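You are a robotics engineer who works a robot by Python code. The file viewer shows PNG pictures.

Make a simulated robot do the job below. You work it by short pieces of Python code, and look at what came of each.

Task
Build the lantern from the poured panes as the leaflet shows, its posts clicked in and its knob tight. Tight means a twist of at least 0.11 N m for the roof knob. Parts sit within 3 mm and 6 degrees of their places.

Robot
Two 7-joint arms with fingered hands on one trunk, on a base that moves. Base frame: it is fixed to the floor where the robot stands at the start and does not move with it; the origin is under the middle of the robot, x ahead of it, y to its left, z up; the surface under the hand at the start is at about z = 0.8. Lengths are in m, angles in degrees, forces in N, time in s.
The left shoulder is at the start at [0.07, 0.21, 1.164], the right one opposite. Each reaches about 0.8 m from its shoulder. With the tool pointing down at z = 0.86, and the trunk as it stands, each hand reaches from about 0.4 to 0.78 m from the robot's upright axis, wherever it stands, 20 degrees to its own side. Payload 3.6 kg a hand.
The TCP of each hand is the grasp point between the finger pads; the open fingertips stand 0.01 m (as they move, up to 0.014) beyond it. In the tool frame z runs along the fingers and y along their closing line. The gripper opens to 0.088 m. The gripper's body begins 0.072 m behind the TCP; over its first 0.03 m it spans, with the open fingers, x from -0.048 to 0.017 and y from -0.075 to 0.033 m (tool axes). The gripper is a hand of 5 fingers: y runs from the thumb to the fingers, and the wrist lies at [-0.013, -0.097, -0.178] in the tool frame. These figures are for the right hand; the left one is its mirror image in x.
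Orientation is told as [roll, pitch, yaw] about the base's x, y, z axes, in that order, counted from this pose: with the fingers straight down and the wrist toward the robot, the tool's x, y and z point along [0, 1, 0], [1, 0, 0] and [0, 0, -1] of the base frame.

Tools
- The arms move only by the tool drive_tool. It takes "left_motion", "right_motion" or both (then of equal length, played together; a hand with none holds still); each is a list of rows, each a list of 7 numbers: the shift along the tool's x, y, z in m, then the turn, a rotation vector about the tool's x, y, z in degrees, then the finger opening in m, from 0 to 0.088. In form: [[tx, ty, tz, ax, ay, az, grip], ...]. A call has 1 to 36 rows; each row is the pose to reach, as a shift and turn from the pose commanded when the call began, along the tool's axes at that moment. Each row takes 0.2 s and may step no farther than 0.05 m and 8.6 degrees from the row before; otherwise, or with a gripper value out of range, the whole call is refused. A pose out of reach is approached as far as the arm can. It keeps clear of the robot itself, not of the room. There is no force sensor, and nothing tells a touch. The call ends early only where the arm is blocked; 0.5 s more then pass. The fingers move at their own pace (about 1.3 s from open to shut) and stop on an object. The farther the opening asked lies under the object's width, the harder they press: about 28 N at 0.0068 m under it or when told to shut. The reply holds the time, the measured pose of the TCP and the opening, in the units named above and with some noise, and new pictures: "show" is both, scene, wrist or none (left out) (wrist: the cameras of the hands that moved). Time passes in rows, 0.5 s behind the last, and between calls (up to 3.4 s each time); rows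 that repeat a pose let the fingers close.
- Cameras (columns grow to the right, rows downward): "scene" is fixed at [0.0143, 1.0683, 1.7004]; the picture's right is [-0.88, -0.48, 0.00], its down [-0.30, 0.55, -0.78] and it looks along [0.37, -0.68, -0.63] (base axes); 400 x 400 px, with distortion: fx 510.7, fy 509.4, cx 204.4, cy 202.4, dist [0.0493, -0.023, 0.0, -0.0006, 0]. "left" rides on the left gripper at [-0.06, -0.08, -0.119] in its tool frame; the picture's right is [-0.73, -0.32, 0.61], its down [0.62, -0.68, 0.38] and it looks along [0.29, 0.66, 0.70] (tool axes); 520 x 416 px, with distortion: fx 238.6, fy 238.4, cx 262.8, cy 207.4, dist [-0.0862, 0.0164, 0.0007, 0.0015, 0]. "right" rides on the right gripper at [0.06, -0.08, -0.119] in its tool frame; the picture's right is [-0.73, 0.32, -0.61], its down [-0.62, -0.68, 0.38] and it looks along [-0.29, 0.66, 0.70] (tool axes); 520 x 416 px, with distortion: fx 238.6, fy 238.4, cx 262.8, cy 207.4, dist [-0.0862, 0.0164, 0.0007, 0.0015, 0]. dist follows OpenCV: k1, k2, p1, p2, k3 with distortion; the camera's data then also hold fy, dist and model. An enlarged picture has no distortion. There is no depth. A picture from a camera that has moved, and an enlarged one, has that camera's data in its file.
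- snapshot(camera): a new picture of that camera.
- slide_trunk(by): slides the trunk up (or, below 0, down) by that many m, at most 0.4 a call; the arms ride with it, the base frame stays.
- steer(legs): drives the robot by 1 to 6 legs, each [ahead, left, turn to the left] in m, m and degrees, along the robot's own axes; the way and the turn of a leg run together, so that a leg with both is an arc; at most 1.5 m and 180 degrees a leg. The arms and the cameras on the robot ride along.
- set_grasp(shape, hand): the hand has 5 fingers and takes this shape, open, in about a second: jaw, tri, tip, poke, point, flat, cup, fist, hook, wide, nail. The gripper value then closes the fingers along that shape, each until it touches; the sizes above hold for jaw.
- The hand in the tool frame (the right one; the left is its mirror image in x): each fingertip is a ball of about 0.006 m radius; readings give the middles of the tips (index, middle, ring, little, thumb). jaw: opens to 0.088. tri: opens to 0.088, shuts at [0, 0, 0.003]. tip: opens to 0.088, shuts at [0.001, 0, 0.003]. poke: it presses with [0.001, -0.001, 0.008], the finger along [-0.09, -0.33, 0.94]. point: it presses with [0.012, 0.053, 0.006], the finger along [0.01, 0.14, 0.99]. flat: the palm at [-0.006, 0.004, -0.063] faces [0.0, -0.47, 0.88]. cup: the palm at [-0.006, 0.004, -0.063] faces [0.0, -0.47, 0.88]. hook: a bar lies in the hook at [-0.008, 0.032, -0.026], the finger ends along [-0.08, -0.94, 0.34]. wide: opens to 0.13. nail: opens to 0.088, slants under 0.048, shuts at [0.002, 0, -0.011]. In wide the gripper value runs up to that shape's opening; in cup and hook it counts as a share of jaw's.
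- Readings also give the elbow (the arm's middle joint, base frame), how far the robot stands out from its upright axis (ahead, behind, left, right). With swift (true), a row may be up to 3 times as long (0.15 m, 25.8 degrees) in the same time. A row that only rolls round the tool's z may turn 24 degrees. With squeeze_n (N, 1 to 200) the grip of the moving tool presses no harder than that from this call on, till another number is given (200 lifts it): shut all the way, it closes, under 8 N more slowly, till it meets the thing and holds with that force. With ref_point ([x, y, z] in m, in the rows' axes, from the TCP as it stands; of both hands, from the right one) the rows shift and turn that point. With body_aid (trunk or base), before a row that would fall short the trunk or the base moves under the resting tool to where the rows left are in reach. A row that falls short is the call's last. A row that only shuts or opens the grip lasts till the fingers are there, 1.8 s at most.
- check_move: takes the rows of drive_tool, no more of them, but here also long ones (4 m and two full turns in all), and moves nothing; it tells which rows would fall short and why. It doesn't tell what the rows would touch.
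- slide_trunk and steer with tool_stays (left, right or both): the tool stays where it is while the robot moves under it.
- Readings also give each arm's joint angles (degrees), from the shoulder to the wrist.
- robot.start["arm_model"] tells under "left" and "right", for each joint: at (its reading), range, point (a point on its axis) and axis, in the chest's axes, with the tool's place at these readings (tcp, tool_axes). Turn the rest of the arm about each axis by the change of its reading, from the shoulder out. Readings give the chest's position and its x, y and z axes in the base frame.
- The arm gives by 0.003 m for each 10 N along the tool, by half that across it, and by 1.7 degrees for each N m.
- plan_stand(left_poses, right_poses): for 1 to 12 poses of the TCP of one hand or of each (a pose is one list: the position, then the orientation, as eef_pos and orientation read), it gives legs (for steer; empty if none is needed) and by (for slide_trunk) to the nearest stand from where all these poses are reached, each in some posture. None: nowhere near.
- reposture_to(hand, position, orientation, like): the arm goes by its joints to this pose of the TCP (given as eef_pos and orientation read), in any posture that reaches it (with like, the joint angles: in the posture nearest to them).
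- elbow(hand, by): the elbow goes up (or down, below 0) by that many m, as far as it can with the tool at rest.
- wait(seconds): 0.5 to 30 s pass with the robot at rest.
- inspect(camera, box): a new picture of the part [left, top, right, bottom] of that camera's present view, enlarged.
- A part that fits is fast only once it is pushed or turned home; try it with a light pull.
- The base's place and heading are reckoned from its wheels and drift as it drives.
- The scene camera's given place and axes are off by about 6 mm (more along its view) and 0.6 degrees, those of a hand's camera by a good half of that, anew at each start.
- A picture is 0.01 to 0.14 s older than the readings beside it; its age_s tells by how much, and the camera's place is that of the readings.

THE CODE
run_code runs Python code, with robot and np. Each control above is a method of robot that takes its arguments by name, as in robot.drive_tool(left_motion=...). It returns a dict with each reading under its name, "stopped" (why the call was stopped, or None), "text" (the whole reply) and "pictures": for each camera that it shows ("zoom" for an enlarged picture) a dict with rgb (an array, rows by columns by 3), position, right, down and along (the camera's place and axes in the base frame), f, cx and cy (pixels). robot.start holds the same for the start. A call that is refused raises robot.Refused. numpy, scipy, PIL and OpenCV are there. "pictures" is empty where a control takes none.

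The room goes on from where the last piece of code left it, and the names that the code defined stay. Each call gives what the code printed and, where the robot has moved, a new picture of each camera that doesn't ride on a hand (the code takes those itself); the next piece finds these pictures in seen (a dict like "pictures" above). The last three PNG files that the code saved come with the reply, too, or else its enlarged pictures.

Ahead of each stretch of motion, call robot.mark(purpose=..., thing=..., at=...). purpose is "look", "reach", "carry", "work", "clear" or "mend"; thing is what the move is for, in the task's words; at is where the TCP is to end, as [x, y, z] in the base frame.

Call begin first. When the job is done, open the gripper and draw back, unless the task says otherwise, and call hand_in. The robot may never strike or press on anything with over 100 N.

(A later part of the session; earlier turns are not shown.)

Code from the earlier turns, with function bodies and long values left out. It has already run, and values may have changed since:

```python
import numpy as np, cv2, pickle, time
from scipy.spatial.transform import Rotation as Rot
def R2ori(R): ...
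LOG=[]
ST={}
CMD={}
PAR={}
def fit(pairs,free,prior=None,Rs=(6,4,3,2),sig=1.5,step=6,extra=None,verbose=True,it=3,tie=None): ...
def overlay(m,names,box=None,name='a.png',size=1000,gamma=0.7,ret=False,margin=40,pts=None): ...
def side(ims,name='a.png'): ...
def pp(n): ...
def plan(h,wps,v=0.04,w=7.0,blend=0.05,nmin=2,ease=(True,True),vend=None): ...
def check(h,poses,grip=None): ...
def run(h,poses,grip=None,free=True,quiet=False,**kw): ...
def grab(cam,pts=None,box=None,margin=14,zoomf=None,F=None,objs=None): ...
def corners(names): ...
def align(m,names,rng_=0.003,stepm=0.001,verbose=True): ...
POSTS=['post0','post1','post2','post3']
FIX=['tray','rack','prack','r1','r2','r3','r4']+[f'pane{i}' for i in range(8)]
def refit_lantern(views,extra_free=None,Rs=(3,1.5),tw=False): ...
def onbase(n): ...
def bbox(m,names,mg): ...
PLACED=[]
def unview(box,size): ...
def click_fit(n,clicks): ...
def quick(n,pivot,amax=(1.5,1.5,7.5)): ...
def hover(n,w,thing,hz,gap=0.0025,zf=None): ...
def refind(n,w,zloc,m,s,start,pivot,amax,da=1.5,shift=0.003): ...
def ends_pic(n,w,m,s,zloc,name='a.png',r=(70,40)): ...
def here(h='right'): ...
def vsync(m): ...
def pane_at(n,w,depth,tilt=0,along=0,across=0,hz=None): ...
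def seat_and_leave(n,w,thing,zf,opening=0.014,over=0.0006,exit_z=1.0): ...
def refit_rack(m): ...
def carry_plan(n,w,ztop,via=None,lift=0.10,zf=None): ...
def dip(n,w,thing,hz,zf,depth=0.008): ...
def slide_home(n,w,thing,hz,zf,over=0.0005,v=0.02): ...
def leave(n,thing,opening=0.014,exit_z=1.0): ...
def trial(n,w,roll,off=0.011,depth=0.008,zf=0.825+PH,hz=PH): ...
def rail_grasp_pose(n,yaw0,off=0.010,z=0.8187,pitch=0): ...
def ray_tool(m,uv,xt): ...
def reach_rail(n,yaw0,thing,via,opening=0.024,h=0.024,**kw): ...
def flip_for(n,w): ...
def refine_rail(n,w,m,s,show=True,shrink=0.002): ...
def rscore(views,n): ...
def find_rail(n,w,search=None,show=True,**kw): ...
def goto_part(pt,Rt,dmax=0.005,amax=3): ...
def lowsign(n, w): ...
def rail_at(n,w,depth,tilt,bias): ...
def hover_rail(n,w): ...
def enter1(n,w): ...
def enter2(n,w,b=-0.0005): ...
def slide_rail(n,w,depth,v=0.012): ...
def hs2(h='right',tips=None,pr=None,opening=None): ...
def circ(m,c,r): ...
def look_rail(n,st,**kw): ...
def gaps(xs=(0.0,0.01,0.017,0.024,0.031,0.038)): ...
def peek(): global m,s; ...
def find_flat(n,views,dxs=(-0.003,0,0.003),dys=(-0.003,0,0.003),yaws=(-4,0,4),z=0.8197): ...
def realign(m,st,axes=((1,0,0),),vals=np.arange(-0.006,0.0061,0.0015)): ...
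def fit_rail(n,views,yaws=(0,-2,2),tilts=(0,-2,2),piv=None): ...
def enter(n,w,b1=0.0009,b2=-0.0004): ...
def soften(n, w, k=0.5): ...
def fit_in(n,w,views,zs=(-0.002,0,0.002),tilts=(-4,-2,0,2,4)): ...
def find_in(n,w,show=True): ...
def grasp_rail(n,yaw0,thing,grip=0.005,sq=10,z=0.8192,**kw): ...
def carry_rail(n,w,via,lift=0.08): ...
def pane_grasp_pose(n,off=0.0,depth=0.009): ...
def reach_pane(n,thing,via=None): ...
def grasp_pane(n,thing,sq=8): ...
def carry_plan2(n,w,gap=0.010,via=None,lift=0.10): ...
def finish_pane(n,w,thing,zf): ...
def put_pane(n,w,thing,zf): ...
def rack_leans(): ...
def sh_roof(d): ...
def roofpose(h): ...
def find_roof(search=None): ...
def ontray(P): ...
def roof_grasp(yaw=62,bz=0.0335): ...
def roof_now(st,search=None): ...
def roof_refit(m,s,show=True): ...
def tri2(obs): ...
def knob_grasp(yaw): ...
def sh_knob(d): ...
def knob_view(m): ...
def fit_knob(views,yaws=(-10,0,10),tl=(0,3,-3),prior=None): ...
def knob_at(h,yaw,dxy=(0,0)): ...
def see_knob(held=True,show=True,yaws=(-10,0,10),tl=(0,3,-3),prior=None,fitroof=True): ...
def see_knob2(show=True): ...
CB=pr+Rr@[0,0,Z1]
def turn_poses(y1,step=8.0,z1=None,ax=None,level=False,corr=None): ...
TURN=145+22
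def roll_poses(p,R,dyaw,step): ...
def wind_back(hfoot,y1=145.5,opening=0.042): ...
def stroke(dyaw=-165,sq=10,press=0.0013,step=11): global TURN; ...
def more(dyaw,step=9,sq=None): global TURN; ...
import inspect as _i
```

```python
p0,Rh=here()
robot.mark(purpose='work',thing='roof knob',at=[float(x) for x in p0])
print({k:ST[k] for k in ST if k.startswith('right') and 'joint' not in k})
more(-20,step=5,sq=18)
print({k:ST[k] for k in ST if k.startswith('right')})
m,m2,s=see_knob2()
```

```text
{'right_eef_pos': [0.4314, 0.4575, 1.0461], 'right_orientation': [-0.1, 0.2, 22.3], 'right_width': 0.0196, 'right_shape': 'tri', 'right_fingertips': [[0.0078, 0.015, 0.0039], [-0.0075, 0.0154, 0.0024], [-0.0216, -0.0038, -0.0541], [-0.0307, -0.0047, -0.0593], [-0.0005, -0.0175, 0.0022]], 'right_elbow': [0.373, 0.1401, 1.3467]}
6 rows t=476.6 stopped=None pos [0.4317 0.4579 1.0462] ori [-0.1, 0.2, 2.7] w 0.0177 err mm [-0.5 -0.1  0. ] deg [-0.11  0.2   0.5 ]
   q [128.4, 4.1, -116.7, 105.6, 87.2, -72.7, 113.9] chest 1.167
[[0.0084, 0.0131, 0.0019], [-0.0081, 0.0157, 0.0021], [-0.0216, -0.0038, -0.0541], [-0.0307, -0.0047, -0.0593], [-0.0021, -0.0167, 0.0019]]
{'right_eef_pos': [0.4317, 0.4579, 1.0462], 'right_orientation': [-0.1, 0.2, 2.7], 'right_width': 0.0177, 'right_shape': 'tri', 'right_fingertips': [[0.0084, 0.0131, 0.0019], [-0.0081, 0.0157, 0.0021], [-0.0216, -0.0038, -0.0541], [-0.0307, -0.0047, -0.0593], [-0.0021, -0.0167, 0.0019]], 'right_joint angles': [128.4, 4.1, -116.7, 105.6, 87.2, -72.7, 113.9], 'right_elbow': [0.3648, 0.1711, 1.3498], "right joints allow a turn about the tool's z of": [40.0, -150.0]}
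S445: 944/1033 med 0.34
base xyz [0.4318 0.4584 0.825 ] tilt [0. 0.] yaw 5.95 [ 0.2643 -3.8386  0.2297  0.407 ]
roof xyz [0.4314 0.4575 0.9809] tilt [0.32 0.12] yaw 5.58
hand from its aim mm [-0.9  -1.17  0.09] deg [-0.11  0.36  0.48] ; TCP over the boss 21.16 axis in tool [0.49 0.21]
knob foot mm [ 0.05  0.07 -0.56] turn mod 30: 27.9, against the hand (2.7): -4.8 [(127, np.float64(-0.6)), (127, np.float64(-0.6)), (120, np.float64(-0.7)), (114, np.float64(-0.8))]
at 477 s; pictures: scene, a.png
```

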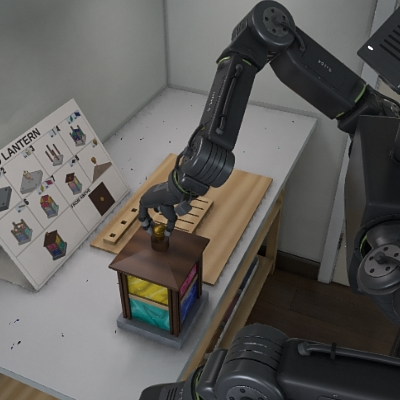

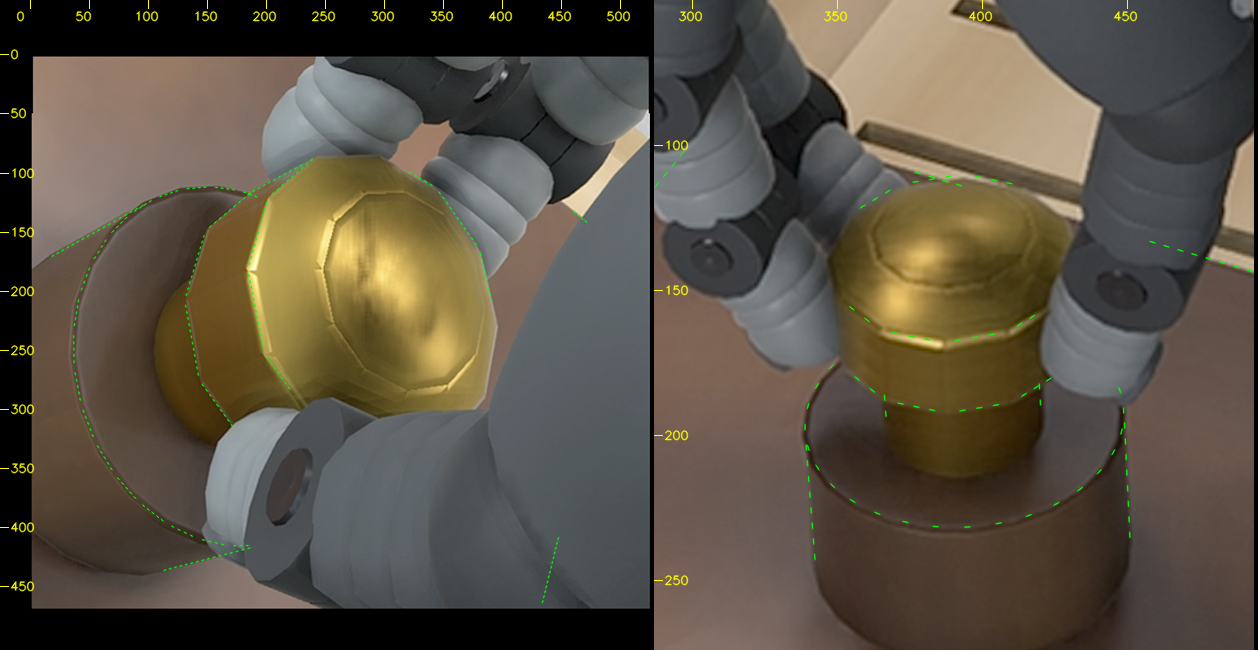

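```python
more(-18,step=5)
print({k:ST[k] for k in ST if k.startswith('right')})
m,m2,s=see_knob2()
```

```text
6 rows t=478.4 stopped=None pos [0.4323 0.4552 1.0466] ori [-0.4, 0.2, -15.6] w 0.0169 err mm [ 0.1 -2.8  0.4] deg [-0.33  0.3   0.2 ]
   q [129.0, -2.2, -118.0, 98.4, 96.3, -80.6, 124.9] chest 1.166
[[0.009, 0.0149, 0.0028], [-0.0074, 0.0133, 0.0031], [-0.0216, -0.0038, -0.0541], [-0.0307, -0.0047, -0.0593], [-0.0021, -0.0167, 0.0019]]
{'right_eef_pos': [0.4323, 0.4552, 1.0466], 'right_orientation': [-0.4, 0.2, -15.6], 'right_width': 0.0169, 'right_shape': 'tri', 'right_fingertips': [[0.009, 0.0149, 0.0028], [-0.0074, 0.0133, 0.0031], [-0.0216, -0.0038, -0.0541], [-0.0307, -0.0047, -0.0593], [-0.0021, -0.0167, 0.0019]], 'right_joint angles': [129.0, -2.2, -118.0, 98.4, 96.3, -80.6, 124.9], 'right_elbow': [0.3481, 0.203, 1.3472], "right joints allow a turn about the tool's z of": [20.0, -170.0]}
S448: 911/1015 med 0.31
base xyz [0.4324 0.458  0.825 ] tilt [0. 0.] yaw 5.43 [ 0.2643 -3.8386  0.2297  0.407 ]
roof xyz [0.4321 0.458  0.9809] tilt [0.28 0.11] yaw 4.67
hand from its aim mm [-1.61 -3.64  0.27] deg [-0.53  0.32  0.25] ; TCP over the boss 21.34 axis in tool [3.77 0.55]
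knob foot mm [-0.16 -0.03 -0.73] turn mod 30: 23.6, against the hand (-15.6): 9.2 [(144, np.float64(-0.7)), (129, np.float64(-0.9)), (122, np.float64(-1.3)), (120, np.float64(-1.1))]
at 478 s; pictures: scene, a.png
```

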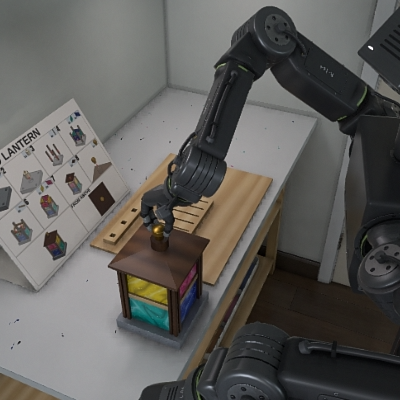

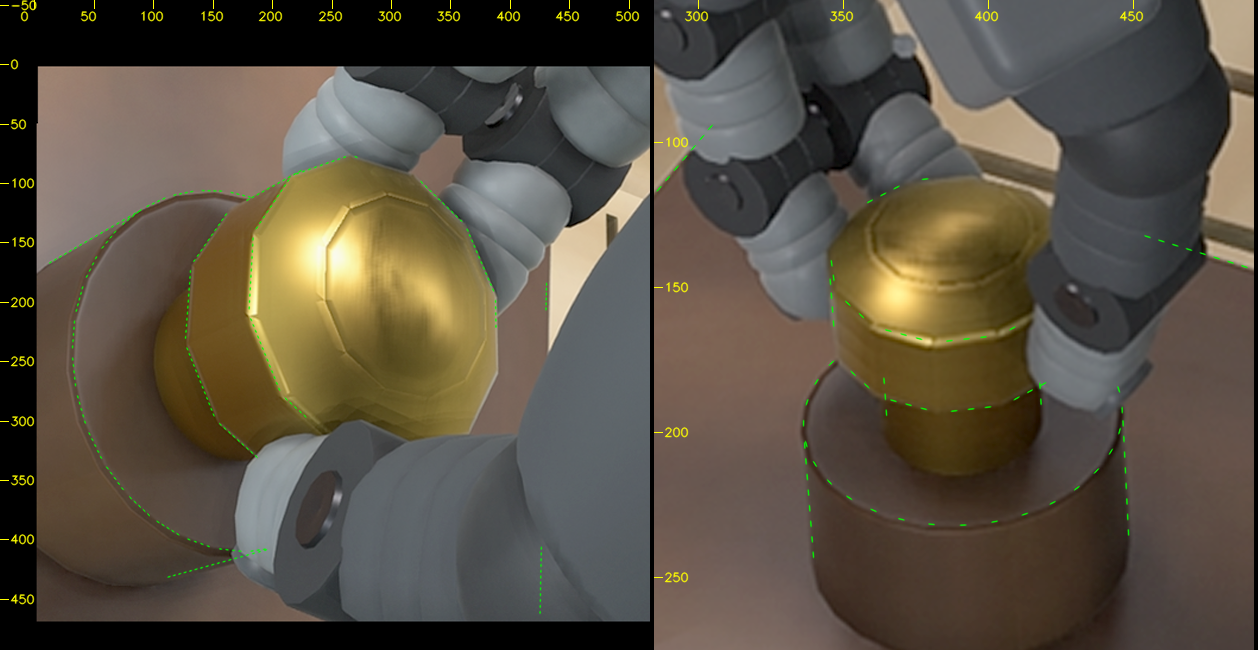

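```python
def avg_hand(n=24):
    P=[];Rs=[];Q=[]
    for i in range(n):
        r=robot.snapshot(camera='right'); c=r['pictures']['right']
        P.append(c['position']); Rs.append(np.c_[c['right'],c['down'],c['along']])
        if 'right_orientation' in r: Q.append(list(r['right_eef_pos'])+list(r['right_orientation']))
    P=np.array(P); Rm=Rot.from_matrix(np.array(Rs)); mu=Rm.mean()
    print('sd deg',np.degrees((Rm*mu.inv()).as_rotvec()).std(0),'sd mm',P.std(0)*1000, 'keys',[k for k in r if k!='text'][:20])
    if Q: print('mean',np.mean(Q,0),'sd',np.std(Q,0))
    return P.mean(0),mu
A_load=avg_hand()
print(here()[0],R2ori(here()[1]))
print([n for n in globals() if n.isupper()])
```

```text
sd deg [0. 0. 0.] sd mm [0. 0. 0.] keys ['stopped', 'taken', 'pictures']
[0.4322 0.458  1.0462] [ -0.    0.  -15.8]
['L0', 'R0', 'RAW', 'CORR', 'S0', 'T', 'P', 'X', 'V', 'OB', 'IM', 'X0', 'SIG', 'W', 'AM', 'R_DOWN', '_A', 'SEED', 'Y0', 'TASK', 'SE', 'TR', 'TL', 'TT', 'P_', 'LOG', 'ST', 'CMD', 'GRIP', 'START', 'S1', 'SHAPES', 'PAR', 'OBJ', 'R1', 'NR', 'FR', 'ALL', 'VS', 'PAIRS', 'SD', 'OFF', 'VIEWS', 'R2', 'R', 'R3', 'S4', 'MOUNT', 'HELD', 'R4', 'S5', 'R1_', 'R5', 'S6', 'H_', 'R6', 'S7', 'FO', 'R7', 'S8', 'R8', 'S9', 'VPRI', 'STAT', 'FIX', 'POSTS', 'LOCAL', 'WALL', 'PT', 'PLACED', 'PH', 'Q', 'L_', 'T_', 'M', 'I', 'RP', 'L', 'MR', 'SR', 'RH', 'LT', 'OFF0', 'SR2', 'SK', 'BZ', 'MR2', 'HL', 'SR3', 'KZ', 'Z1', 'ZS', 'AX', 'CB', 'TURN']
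at 478 s; pictures: none, as the robot has not moved
```

```python
print(type(LOG),len(LOG))
for l in LOG[-24:]:
    print(str(l)[:330])
c=robot.snapshot(camera='right')['pictures']['right']
print({k:(v if k!='rgb' else None) for k,v in c.items()})
```

```text
, -0.0502, 0.0008]]\nleft_joint angles: [48.0,
{'stopped': None, 'text': "clock: 410.7\nleft_eef_pos: [0.1916, 0.8018, 1.0878]\nleft_orientation: [-0.2, 0.1, 18.1]\nleft_width: 0.0876\nleft_shape: jaw\nleft_fingertips: [[-0.0052, 0.0493, 0.0016], [0.0084, 0.0497, 0.0027], [0.0236, 0.0497, -0.0002], [0.0357, 0.0475, -0.0165], [0.0, -0.0502, 0.0008]]\nleft_joint angles: [48.0,
{'stopped': None, 'text': "clock: 411.4\nleft_eef_pos: [0.1913, 0.8015, 1.088]\nleft_orientation: [-0.2, 0.1, 18.1]\nleft_width: 0.0876\nleft_shape: jaw\nleft_fingertips: [[-0.0052, 0.0493, 0.0016], [0.0084, 0.0497, 0.0027], [0.0236, 0.0497, -0.0002], [0.0357, 0.0475, -0.0165], [0.0, -0.0502, 0.0008]]\nleft_joint angles: [48.0, 
{'stopped': None, 'text': "clock: 413.7\nleft_eef_pos: [0.1906, 0.8025, 1.0872]\nleft_orientation: [-0.3, 0.1, 18.1]\nleft_width: 0.0876\nleft_shape: jaw\nleft_fingertips: [[-0.0052, 0.0493, 0.0016], [0.0084, 0.0497, 0.0027], [0.0236, 0.0497, -0.0002], [0.0357, 0.0475, -0.0165], [0.0, -0.0502, 0.0008]]\nleft_joint angles: [47.9,
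{'stopped': None, 'text': "clock: 417.4\nleft_eef_pos: [0.1911, 0.8027, 1.087]\nleft_orientation: [-0.2, 0.1, 18.1]\nleft_width: 0.0876\nleft_shape: jaw\nleft_fingertips: [[-0.0052, 0.0493, 0.0016], [0.0084, 0.0497, 0.0027], [0.0236, 0.0497, -0.0002], [0.0357, 0.0475, -0.0165], [0.0, -0.0502, 0.0008]]\nleft_joint angles: [47.9, 
{'stopped': None, 'text': "clock: 420.5\nleft_eef_pos: [0.191, 0.8022, 1.0872]\nleft_orientation: [-0.2, 0.1, 18.1]\nleft_width: 0.0876\nleft_shape: jaw\nleft_fingertips: [[-0.0052, 0.0493, 0.0016], [0.0084, 0.0497, 0.0027], [0.0236, 0.0497, -0.0002], [0.0357, 0.0475, -0.0165], [0.0, -0.0502, 0.0008]]\nleft_joint angles: [48.0, 
{'stopped': None, 'text': "clock: 425.5\nleft_eef_pos: [0.1922, 0.8026, 1.0881]\nleft_orientation: [-0.2, 0.1, 18.1]\nleft_width: 0.0876\nleft_shape: jaw\nleft_fingertips: [[-0.0052, 0.0493, 0.0016], [0.0084, 0.0497, 0.0027], [0.0236, 0.0497, -0.0002], [0.0357, 0.0475, -0.0165], [0.0, -0.0502, 0.0008]]\nleft_joint angles: [47.9,
{'stopped': None, 'text': "clock: 428.5\nleft_eef_pos: [0.192, 0.8023, 1.0883]\nleft_orientation: [-0.2, 0.1, 18.2]\nleft_width: 0.0876\nleft_shape: jaw\nleft_fingertips: [[-0.0052, 0.0493, 0.0016], [0.0084, 0.0497, 0.0027], [0.0236, 0.0497, -0.0002], [0.0357, 0.0475, -0.0165], [0.0, -0.0502, 0.0008]]\nleft_joint angles: [48.0, 
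{'stopped': None, 'text': "clock: 433.7\nleft_eef_pos: [0.1923, 0.8025, 1.0882]\nleft_orientation: [-0.2, 0.1, 18.1]\nleft_width: 0.0876\nleft_shape: jaw\nleft_fingertips: [[-0.0052, 0.0493, 0.0016], [0.0084, 0.0497, 0.0027], [0.0236, 0.0497, -0.0002], [0.0357, 0.0475, -0.0165], [0.0, -0.0502, 0.0008]]\nleft_joint angles: [47.9,
{'stopped': None, 'text': "clock: 437.8\nleft_eef_pos: [0.192, 0.8023, 1.0883]\nleft_orientation: [-0.2, 0.1, 18.1]\nleft_width: 0.0876\nleft_shape: jaw\nleft_fingertips: [[-0.0052, 0.0493, 0.0016], [0.0084, 0.0497, 0.0027], [0.0236, 0.0497, -0.0002], [0.0357, 0.0475, -0.0165], [0.0, -0.0502, 0.0008]]\nleft_joint angles: [48.0, 
{'stopped': None, 'text': "clock: 443.0\nleft_eef_pos: [0.1922, 0.8025, 1.0882]\nleft_orientation: [-0.2, 0.1, 18.1]\nleft_width: 0.0876\nleft_shape: jaw\nleft_fingertips: [[-0.0052, 0.0493, 0.0016], [0.0084, 0.0497, 0.0027], [0.0236, 0.0497, -0.0002], [0.0357, 0.0475, -0.0165], [0.0, -0.0502, 0.0008]]\nleft_joint angles: [48.0,
{'stopped': None, 'text': "clock: 447.1\nleft_eef_pos: [0.192, 0.8024, 1.0883]\nleft_orientation: [-0.2, 0.1, 18.1]\nleft_width: 0.0876\nleft_shape: jaw\nleft_fingertips: [[-0.0052, 0.0493, 0.0016], [0.0084, 0.0497, 0.0027], [0.0236, 0.0497, -0.0002], [0.0357, 0.0475, -0.0165], [0.0, -0.0502, 0.0008]]\nleft_joint angles: [48.1, 
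{'stopped': None, 'text': "clock: 450.4\nleft_eef_pos: [0.192, 0.8022, 1.0884]\nleft_orientation: [-0.2, 0.1, 18.1]\nleft_width: 0.0876\nleft_shape: jaw\nleft_fingertips: [[-0.0052, 0.0493, 0.0016], [0.0084, 0.0497, 0.0027], [0.0236, 0.0497, -0.0002], [0.0357, 0.0475, -0.0165], [0.0, -0.0502, 0.0008]]\nleft_joint angles: [48.0, 
{'stopped': None, 'text': "clock: 452.1\nleft_eef_pos: [0.1922, 0.8024, 1.0882]\nleft_orientation: [-0.2, 0.1, 18.1]\nleft_width: 0.0876\nleft_shape: jaw\nleft_fingertips: [[-0.0052, 0.0493, 0.0016], [0.0084, 0.0497, 0.0027], [0.0236, 0.0497, -0.0002], [0.0357, 0.0475, -0.0165], [0.0, -0.0502, 0.0008]]\nleft_joint angles: [47.9,
{'stopped': None, 'text': "clock: 454.2\nleft_eef_pos: [0.1919, 0.8023, 1.0885]\nleft_orientation: [-0.2, 0.1, 18.1]\nleft_width: 0.0876\nleft_shape: jaw\nleft_fingertips: [[-0.0052, 0.0493, 0.0016], [0.0084, 0.0497, 0.0027], [0.0236, 0.0497, -0.0002], [0.0357, 0.0475, -0.0165], [0.0, -0.0502, 0.0008]]\nleft_joint angles: [47.9,
{'stopped': None, 'text': "clock: 458.1\nleft_eef_pos: [0.1921, 0.8022, 1.0884]\nleft_orientation: [-0.2, 0.1, 18.1]\nleft_width: 0.0876\nleft_shape: jaw\nleft_fingertips: [[-0.0052, 0.0493, 0.0016], [0.0084, 0.0497, 0.0027], [0.0236, 0.0497, -0.0002], [0.0357, 0.0475, -0.0165], [0.0, -0.0502, 0.0008]]\nleft_joint angles: [48.1,
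{'stopped': None, 'text': "clock: 461.0\nleft_eef_pos: [0.1918, 0.8022, 1.0883]\nleft_orientation: [-0.2, 0.1, 18.1]\nleft_width: 0.0876\nleft_shape: jaw\nleft_fingertips: [[-0.0052, 0.0493, 0.0016], [0.0084, 0.0497, 0.0027], [0.0236, 0.0497, -0.0002], [0.0357, 0.0475, -0.0165], [0.0, -0.0502, 0.0008]]\nleft_joint angles: [47.9,
{'stopped': None, 'text': "clock: 463.6\nleft_eef_pos: [0.1919, 0.8026, 1.0882]\nleft_orientation: [-0.3, 0.1, 18.1]\nleft_width: 0.0876\nleft_shape: jaw\nleft_fingertips: [[-0.0052, 0.0493, 0.0016], [0.0084, 0.0497, 0.0027], [0.0236, 0.0497, -0.0002], [0.0357, 0.0475, -0.0165], [0.0, -0.0502, 0.0008]]\nleft_joint angles: [47.9,
{'stopped': None, 'text': "clock: 465.7\nleft_eef_pos: [0.1922, 0.8024, 1.0883]\nleft_orientation: [-0.2, 0.1, 18.1]\nleft_width: 0.0876\nleft_shape: jaw\nleft_fingertips: [[-0.0052, 0.0493, 0.0016], [0.0084, 0.0497, 0.0027], [0.0236, 0.0497, -0.0002], [0.0357, 0.0475, -0.0165], [0.0, -0.0502, 0.0008]]\nleft_joint angles: [48.0,
{'stopped': None, 'text': "clock: 469.6\nleft_eef_pos: [0.1919, 0.8022, 1.0885]\nleft_orientation: [-0.2, 0.1, 18.1]\nleft_width: 0.0876\nleft_shape: jaw\nleft_fingertips: [[-0.0052, 0.0493, 0.0016], [0.0084, 0.0497, 0.0027], [0.0236, 0.0497, -0.0002], [0.0357, 0.0475, -0.0165], [0.0, -0.0502, 0.0008]]\nleft_joint angles: [48.1,
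{'stopped': None, 'text': "clock: 472.9\nleft_eef_pos: [0.1923, 0.8024, 1.0882]\nleft_orientation: [-0.2, 0.1, 18.1]\nleft_width: 0.0876\nleft_shape: jaw\nleft_fingertips: [[-0.0052, 0.0493, 0.0016], [0.0084, 0.0497, 0.0027], [0.0236, 0.0497, -0.0002], [0.0357, 0.0475, -0.0165], [0.0, -0.0502, 0.0008]]\nleft_joint angles: [48.0,
{'stopped': None, 'text': "clock: 475.1\nleft_eef_pos: [0.1922, 0.8025, 1.0882]\nleft_orientation: [-0.2, 0.1, 18.1]\nleft_width: 0.0876\nleft_shape: jaw\nleft_fingertips: [[-0.0052, 0.0493, 0.0016], [0.0084, 0.0497, 0.0027], [0.0236, 0.0497, -0.0002], [0.0357, 0.0475, -0.0165], [0.0, -0.0502, 0.0008]]\nleft_joint angles: [47.9,
{'stopped': None, 'text': "clock: 476.6\nleft_eef_pos: [0.1922, 0.803, 1.0879]\nleft_orientation: [-0.3, 0.1, 18.1]\nleft_width: 0.0876\nleft_shape: jaw\nleft_fingertips: [[-0.0052, 0.0493, 0.0016], [0.0084, 0.0497, 0.0027], [0.0236, 0.0497, -0.0002], [0.0357, 0.0475, -0.0165], [0.0, -0.0502, 0.0008]]\nleft_joint angles: [47.9, 
{'stopped': None, 'text': "clock: 478.4\nleft_eef_pos: [0.1914, 0.8017, 1.0893]\nleft_orientation: [-0.2, 0.1, 18.1]\nleft_width: 0.0876\nleft_shape: jaw\nleft_fingertips: [[-0.0052, 0.0493, 0.0016], [0.0084, 0.0497, 0.0027], [0.0236, 0.0497, -0.0002], [0.0357, 0.0475, -0.0165], [0.0, -0.0502, 0.0008]]\nleft_joint angles: [47.9,
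{'position': array([0.3722, 0.5351, 1.1652]), 'right': array([ 0.1208, -0.7822,  0.6113]), 'down': array([-0.8255, -0.421 , -0.3757]), 'along': array([ 0.5513, -0.4593, -0.6966]), 'f': 238.6, 'cx': 262.8, 'cy': 207.4, 'fy': 238.4, 'dist': array([-0.0862,  0.0164,  0.0007,  0.0015,  0.    ]), 'model': 'radial', 'age_s': 0.05, 'rgb': None}
at 478 s; pictures: none, as the robot has not moved
```

```python
for l in LOG[-22:]:
    print(l.get('clock'),l['right_eef_pos'],l['right_orientation'],l['right_width'],l['right_joint angles'],[l['right_fingertips'][i] for i in (0,1,4)])
print(CMD['right'][0],R2ori(CMD['right'][1]) if not hasattr(CMD['right'][1],'as_matrix') else '')
print(Rot.from_matrix(here()[1]).as_euler('xyz',degrees=True))
```

```text
411.4 [0.4308, 0.4542, 1.0503] [-1.1, -1.4, 145.3] 0.0175 [101.6, 17.0, -96.6, 77.5, 137.4, -74.7, -72.9] [[0.0068, 0.0134, 0.0027], [-0.008, 0.0162, 0.0028], [-0.0001, -0.0165, 0.0021]]
413.7 [0.429, 0.4574, 1.0489] [-0.6, -1.2, 89.9] 0.0177 [123.5, 22.9, -119.9, 104.7, 120.6, -31.0, -5.4] [[0.0068, 0.0134, 0.0027], [-0.008, 0.0162, 0.0028], [-0.0011, -0.0171, 0.0024]]
417.4 [0.4343, 0.4599, 1.0507] [-1.0, -1.0, -22.3] 0.0178 [132.1, -7.0, -121.7, 94.2, 103.0, -80.7, 127.3] [[0.0082, 0.0121, 0.0036], [-0.008, 0.0162, 0.0028], [-0.0011, -0.0171, 0.0024]]
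420.5 [0.4318, 0.4554, 1.051] [0.2, -0.5, 145.4] 0.0429 [100.2, 15.9, -94.3, 75.9, 135.1, -77.4, -71.3] [[0.008, 0.0273, 0.0037], [-0.007, 0.0267, 0.0029], [-0.0006, -0.0279, 0.0011]]
425.5 [0.4312, 0.4561, 1.0505] [-0.3, 0.3, -19.4] 0.0206 [129.9, -3.5, -118.6, 96.6, 99.2, -81.5, 126.7] [[0.0082, 0.0162, 0.0026], [-0.008, 0.0161, 0.0034], [-0.0013, -0.0177, 0.003]]
428.5 [0.4316, 0.4559, 1.0497] [0.3, -0.2, 145.4] 0.0414 [100.5, 15.7, -94.8, 75.8, 135.4, -77.3, -71.3] [[0.0066, 0.0272, 0.0037], [-0.0079, 0.0269, 0.0046], [0.0005, -0.0266, 0.0021]]
433.7 [0.4309, 0.4566, 1.0495] [-0.2, 0.2, -20.4] 0.0205 [130.8, -4.4, -119.7, 96.3, 100.5, -80.7, 127.4] [[0.0073, 0.016, 0.0034], [-0.0073, 0.0167, 0.0036], [0.0015, -0.0163, 0.0021]]
437.8 [0.4321, 0.4561, 1.049] [0.6, -0.3, 145.9] 0.0413 [100.6, 15.4, -95.0, 75.3, 135.7, -77.7, -71.8] [[0.0084, 0.027, 0.0021], [-0.007, 0.0273, 0.0037], [0.0004, -0.0283, 0.0017]]
443.0 [0.4316, 0.4565, 1.0492] [-0.4, 0.0, -20.5] 0.0204 [130.6, -4.5, -119.8, 96.1, 100.5, -81.0, 127.4] [[0.0082, 0.0164, 0.0025], [-0.0081, 0.016, 0.0047], [0.0004, -0.0176, 0.0019]]
447.1 [0.4329, 0.4566, 1.05] [0.3, -0.3, 145.5] 0.0418 [100.3, 15.6, -93.9, 75.5, 134.9, -78.0, -70.9] [[0.0071, 0.0271, 0.0037], [-0.0083, 0.0273, 0.0034], [0.0005, -0.0273, 0.0012]]
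450.4 [0.4328, 0.4569, 1.0484] [0.3, -0.1, 75.7] 0.0178 [127.7, 20.4, -122.9, 107.7, 106.3, -29.7, 23.0] [[0.0084, 0.0146, 0.0039], [-0.0082, 0.0153, 0.0038], [0.0003, -0.0176, 0.0025]]
452.1 [0.4326, 0.457, 1.0482] [0.0, 0.2, 30.8] 0.0183 [130.2, 11.7, -119.5, 111.9, 80.6, -54.6, 92.0] [[0.0069, 0.0157, 0.0044], [-0.0082, 0.0153, 0.0038], [-0.0006, -0.0182, 0.0022]]
454.2 [0.4328, 0.4567, 1.0482] [-0.1, 0.0, -19.3] 0.0183 [130.2, -3.9, -119.4, 96.9, 99.1, -80.7, 127.4] [[0.0069, 0.0157, 0.0044], [-0.0082, 0.0153, 0.0038], [0.0002, -0.018, 0.0025]]
458.1 [0.4321, 0.456, 1.0478] [0.4, -0.1, 125.8] 0.0418 [98.9, 21.9, -91.2, 86.5, 124.9, -66.2, -47.9] [[0.0076, 0.0272, 0.004], [-0.0074, 0.0271, 0.0034], [0.0, -0.028, 0.0032]]
461.0 [0.4315, 0.4555, 1.0481] [0.2, 0.2, 80.7] 0.0202 [116.3, 25.3, -110.1, 106.1, 100.7, -40.4, 17.2] [[0.0079, 0.0157, 0.0052], [-0.0079, 0.0153, 0.0025], [0.0009, -0.0165, 0.0019]]
463.6 [0.432, 0.4556, 1.0484] [-0.2, 0.1, 35.7] 0.0199 [127.9, 14.3, -117.6, 112.2, 79.1, -54.0, 86.3] [[0.0079, 0.0157, 0.0052], [-0.0079, 0.0153, 0.0025], [0.0002, -0.0174, 0.0018]]
465.7 [0.4318, 0.4559, 1.048] [-0.2, 0.3, -9.2] 0.0201 [131.2, -1.2, -119.4, 101.2, 95.0, -75.4, 121.3] [[0.0079, 0.0157, 0.0052], [-0.0079, 0.0153, 0.0025], [0.0002, -0.0174, 0.0018]]
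469.6 [0.4309, 0.4562, 1.0483] [0.4, -0.3, 142.5] 0.0424 [99.4, 16.8, -92.7, 77.5, 132.8, -76.1, -67.1] [[0.0069, 0.0266, 0.0036], [-0.0074, 0.0266, 0.0033], [0.0, -0.0279, 0.0015]]
472.9 [0.4318, 0.4565, 1.0465] [0.3, 0.1, 67.3] 0.0196 [129.3, 19.0, -123.7, 109.8, 96.1, -31.3, 41.3] [[0.0078, 0.015, 0.0039], [-0.0064, 0.0151, 0.0028], [0.0013, -0.0189, 0.0023]]
475.1 [0.4314, 0.4575, 1.0461] [-0.1, 0.2, 22.3] 0.0196 [128.2, 10.2, -117.1, 110.7, 80.6, -62.0, 99.1] [[0.0078, 0.015, 0.0039], [-0.0075, 0.0154, 0.0024], [-0.0005, -0.0175, 0.0022]]
476.6 [0.4317, 0.4579, 1.0462] [-0.1, 0.2, 2.7] 0.0177 [128.4, 4.1, -116.7, 105.6, 87.2, -72.7, 113.9] [[0.0084, 0.0131, 0.0019], [-0.0081, 0.0157, 0.0021], [-0.0021, -0.0167, 0.0019]]
478.4 [0.4323, 0.4552, 1.0466] [-0.4, 0.2, -15.6] 0.0169 [129.0, -2.2, -118.0, 98.4, 96.3, -80.6, 124.9] [[0.009, 0.0149, 0.0028], [-0.0074, 0.0133, 0.0031], [-0.0021, -0.0167, 0.0019]]
[0.4305 0.4573 1.0463] [ -0.504   -0.0404 -15.7094]
[180.    0.   74.2]
at 478 s; pictures: none, as the robot has not moved
```

```python
wind_back(-0.0002,y1=38.6,opening=0.042)
m,m2,s=see_knob2()
```

```text
7 rows t=480.4 stopped=None pos [0.4324 0.456  1.0479] ori [-0.4, 0.2, 38.9] w 0.0413 err mm [ 0.2 -2.   0.1] deg [-0.44 -0.09  0.3 ]
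   q [126.9, 15.4, -116.8, 112.2, 78.9, -53.2, 82.5] chest 1.166
S451: 899/993 med 0.30
base xyz [0.4324 0.4579 0.825 ] tilt [0. 0.] yaw 5.46 [ 0.2643 -3.8386  0.2297  0.407 ]
roof xyz [0.432  0.4584 0.9809] tilt [0.28 0.15] yaw 5.05
hand from its aim mm [ 0.37 -1.6   0.01] deg [-0.62 -0.11  0.14] ; TCP over the boss 22.70 axis in tool [1.71 0.75]
knob foot mm [ 0.05  0.23 -0.56] turn mod 30: 23.3, against the hand (38.7): 14.6 [(192, np.float64(-0.6)), (191, np.float64(-0.6)), (181, np.float64(-0.6)), (181, np.float64(-0.9))]
at 480 s; pictures: scene, a.png
```

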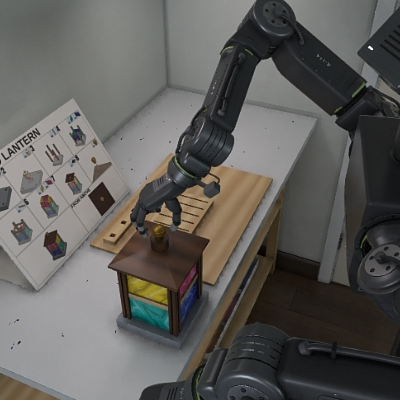

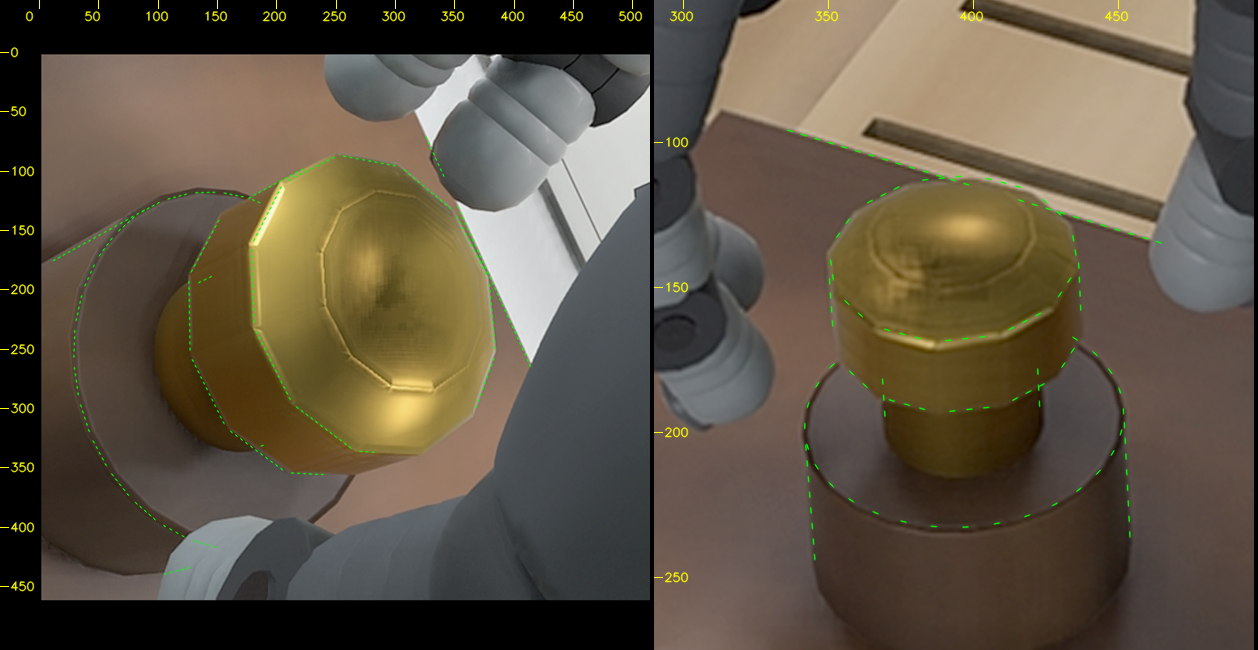

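```python
p0,Rh=here(); p1=np.array([0.4322,0.4592,p0[2]-0.0006]); p=p1-[0,0,0.0007]
ps=[(p1,Rh),(p,Rh),(p,Rh)]+roll_poses(p,Rh,-17,5); c=check('right',ps); assert c.startswith('every'),c
robot.mark(purpose='work',thing='roof knob',at=[float(x) for x in p])
run('right',ps,0.010,free=False,squeeze_n=26); print(ST['right_fingertips']); TURN+=17
m,m2,s=see_knob2()
```

```text
9 rows t=482.6 stopped=None pos [0.4317 0.459  1.0471] ori [0.1, 0.3, 22.3] w 0.0158 err mm [-0.5 -0.2  0.6] deg [-0.02  0.32  0.7 ]
   q [127.7, 10.3, -116.5, 110.4, 80.6, -62.5, 98.9] chest 1.165
[[0.0049, 0.0142, 0.0036], [-0.0065, 0.0164, 0.0033], [-0.0214, -0.0053, -0.0546], [-0.0319, -0.0046, -0.0591], [-0.006, -0.017, 0.0022]]
S454: 885/990 med 0.36
base xyz [0.4324 0.4579 0.825 ] tilt [0. 0.] yaw 5.38 [ 0.2643 -3.8386  0.2297  0.407 ]
roof xyz [0.4321 0.4578 0.9809] tilt [0.02 0.15] yaw 4.71
hand from its aim mm [-0.72  0.05  0.08] deg [-0.26  0.25  0.57] ; TCP over the boss 21.46 axis in tool [-1.68  0.18]
knob foot mm [ 0.    0.09 -0.41] turn mod 30: 23.5, against the hand (22.2): 1.3 [(144, np.float64(-0.4)), (142, np.float64(-0.3)), (138, np.float64(-0.4)), (129, np.float64(-0.6))]
at 483 s; pictures: scene, a.png
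```

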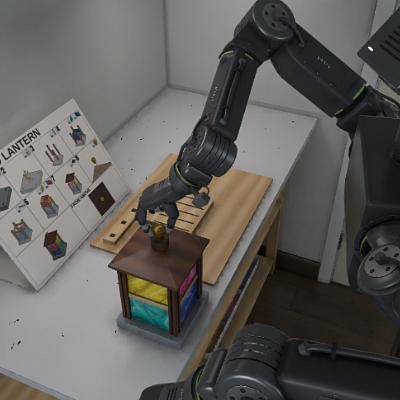

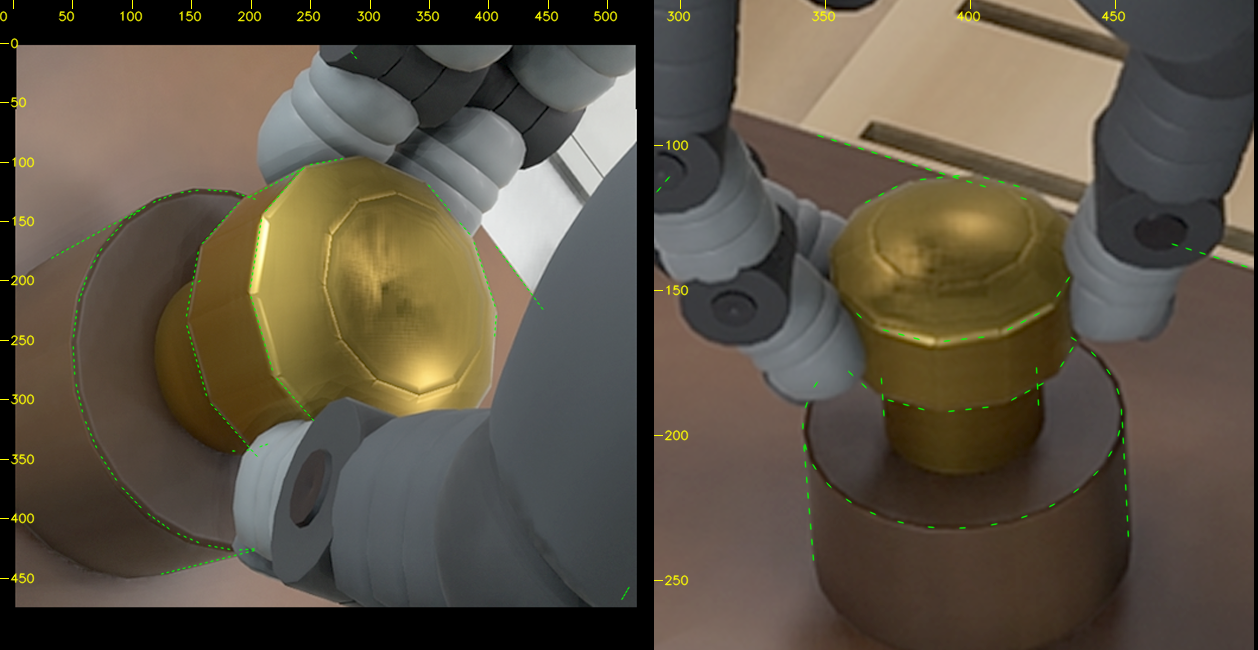

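```python
p0,Rh=here(); y0=R2ori(Rh)[2]
pe=np.array([0.39,0.25,1.10])
ps=[(p0,Rh)]+plan('right',[(np.r_[p0[:2],1.10],[0,0,y0],0.02),(pe,[0,0,70])],0.04)
print(len(ps)); 
for p,R_ in ps: print(np.round(p,4),np.round(R2ori(R_),1))
c=check('right',ps); print(c); assert c.startswith('every'),c
robot.mark(purpose='clear',thing='roof knob',at=[float(x) for x in pe])
run('right',ps,0.050,free=False)
```

```text
14
[0.4322 0.4592 1.0465] [-0.   0.  21.6]
[0.4322 0.4592 1.0525] [-0.   0.  21.6]
[0.4322 0.4592 1.069 ] [-0.   0.  21.6]
[0.4312 0.4544 1.0948] [ 0.   0.  21.6]
[0.4248 0.4223 1.1   ] [ 0.   0.  27.9]
[0.4193 0.3953 1.1   ] [ 0.   0.  34.4]
[0.4145 0.3715 1.1   ] [ 0.   0.  40.9]
[0.4099 0.3488 1.1   ] [ 0.   0.  47.5]
[0.4053 0.3258 1.1   ] [ 0.  0. 54.]
[0.4008 0.3034 1.1   ] [ 0.   0.  59.9]
[0.3967 0.2833 1.1   ] [ 0.   0.  64.5]
[0.3932 0.2657 1.1   ] [ 0.   0.  67.8]
[0.3909 0.2543 1.1   ] [ 0.   0.  69.5]
[0.39 0.25 1.1 ] [ 0.  0. 70.]
every row is in reach
right fingertips at the last pose, as now bent (base frame): [[0.389, 0.263, 1.096], [0.401, 0.261, 1.096], [0.408, 0.236, 1.154], [0.417, 0.233, 1.158], [0.389, 0.23, 1.098]]
14 rows t=487.0 stopped=None pos [0.391  0.2468 1.0993] ori [0.3, 0.2, 70.3] w 0.0497 err mm [ 1.  -3.2 -0.7] deg [-0.09  0.35  0.3 ]
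   q [134.5, 67.8, -112.1, 137.1, 105.1, -56.3, 17.5] chest 1.165
at 487 s; pictures: scene
```

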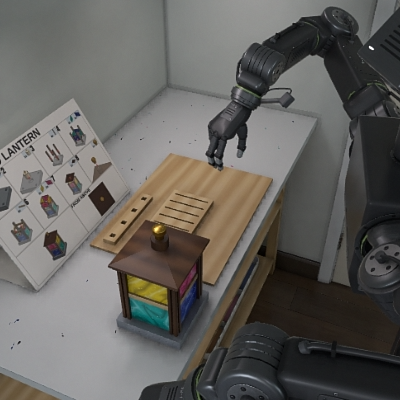

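```python
allp=['base']+POSTS+PLACED+['knob']
print(allp)
s=grab('scene',corners(['roof','base','knob'])); refit_lantern([s])
r0=PAR['o:roof'].copy(); fit([(s,'roof')],{'o:roof':range(6)},{'o:roof':(r0,[0.001,0.001,0.001,0.01,0.01,0.02])},Rs=(5,3,2),verbose=False); print(pp('roof'))
m=grab('right',corners(['roof','base','knob']))
from PIL import Image
def z(cam,box):
    return robot.inspect(camera=cam,box=box)['pictures']['zoom']['rgb']
a=z('scene',[95,215,235,355]); 
fr=robot.snapshot(camera='right')['pictures']['right']['rgb']; fl=robot.snapshot(camera='left')['pictures']['left']['rgb']
lf=z('scene',[0,95,140,290])
def hcat(L,h=640): return np.hstack([np.array(Image.fromarray(x).resize((int(x.shape[1]*h/x.shape[0]),h),Image.LANCZOS)) for x in L])
Image.fromarray(hcat([a,lf],760)).save('f1.png'); Image.fromarray(hcat([fr,fl],560)).save('f2.png')
```

```text
['base', 'post0', 'post1', 'post2', 'post3', 'pane0', 'pane2', 'pane3', 'pane5', 'r3', 'r4', 'r1', 'r2', 'pane1', 'pane4', 'pane6', 'pane7', 'roof', 'knob']
S456: 895/992 med 0.33
base xyz [0.4324 0.4579 0.825 ] tilt [0. 0.] yaw 5.40 [ 0.2643 -3.8386  0.2297  0.407 ]
roof xyz [0.4321 0.4578 0.9808] tilt [-0.02  0.11] yaw 4.83
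at 487 s; pictures: f1.png, f2.png
```

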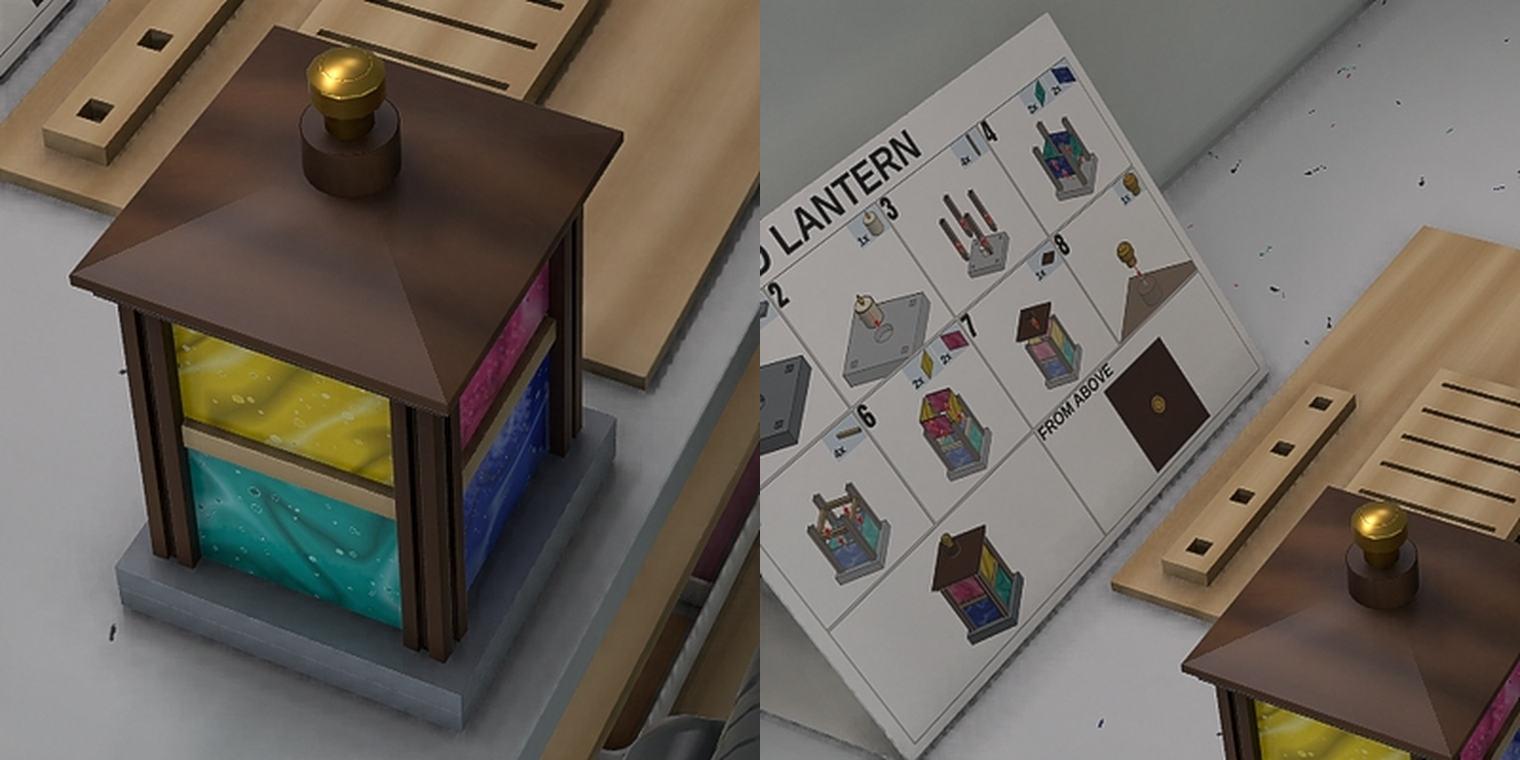

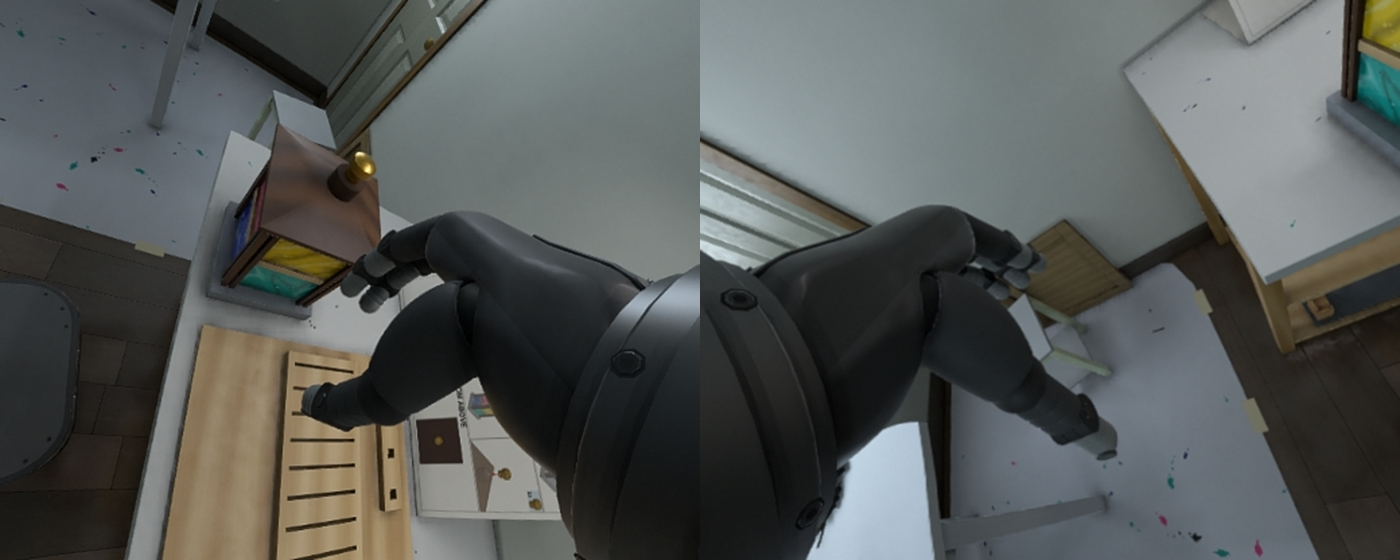

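```python
a=z('right',[185,105,365,305]); b=z('right',[290,132,360,196])
Image.fromarray(hcat([a,b],760)).save('f3.png')
k='v:'+m['id']; st=['base']+POSTS+PLACED+FIX
align(m,st,0.004,verbose=False)
side([overlay(m,allp,size=700,ret=True,box=bbox(m,['base','roof','knob'],20)),overlay(s,allp,size=700,ret=True,box=bbox(s,['base','roof','knob'],20))])
```

```text
at 487 s; pictures: f3.png, a.png
```

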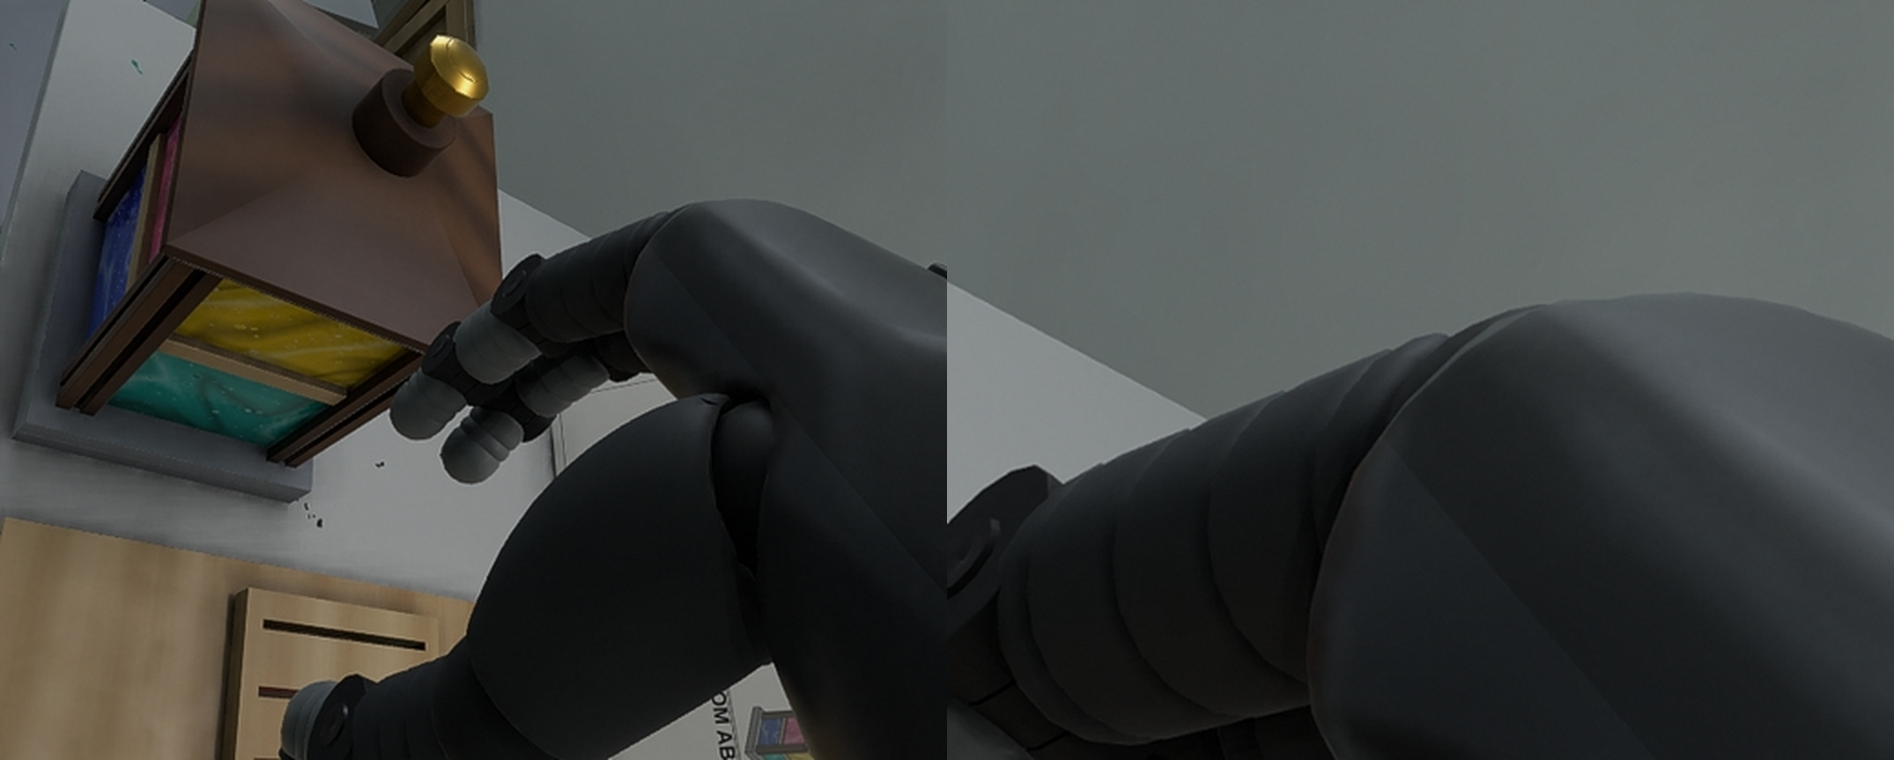

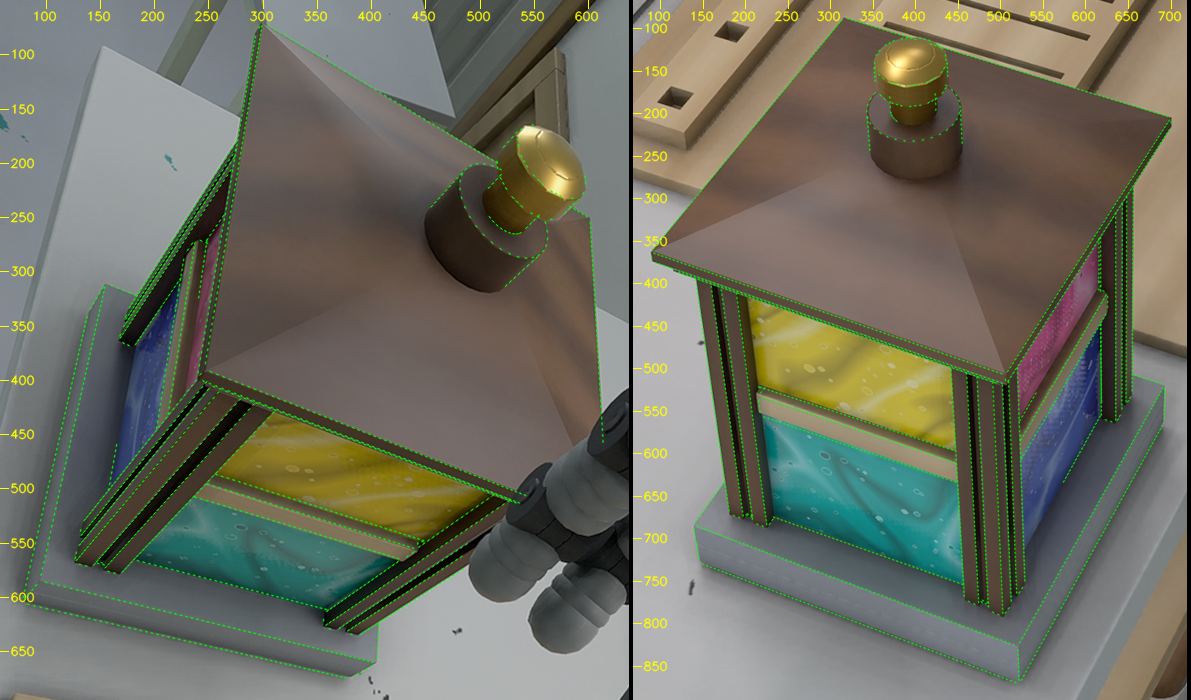

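Request:
hand_in()

```text
Handed in.
```

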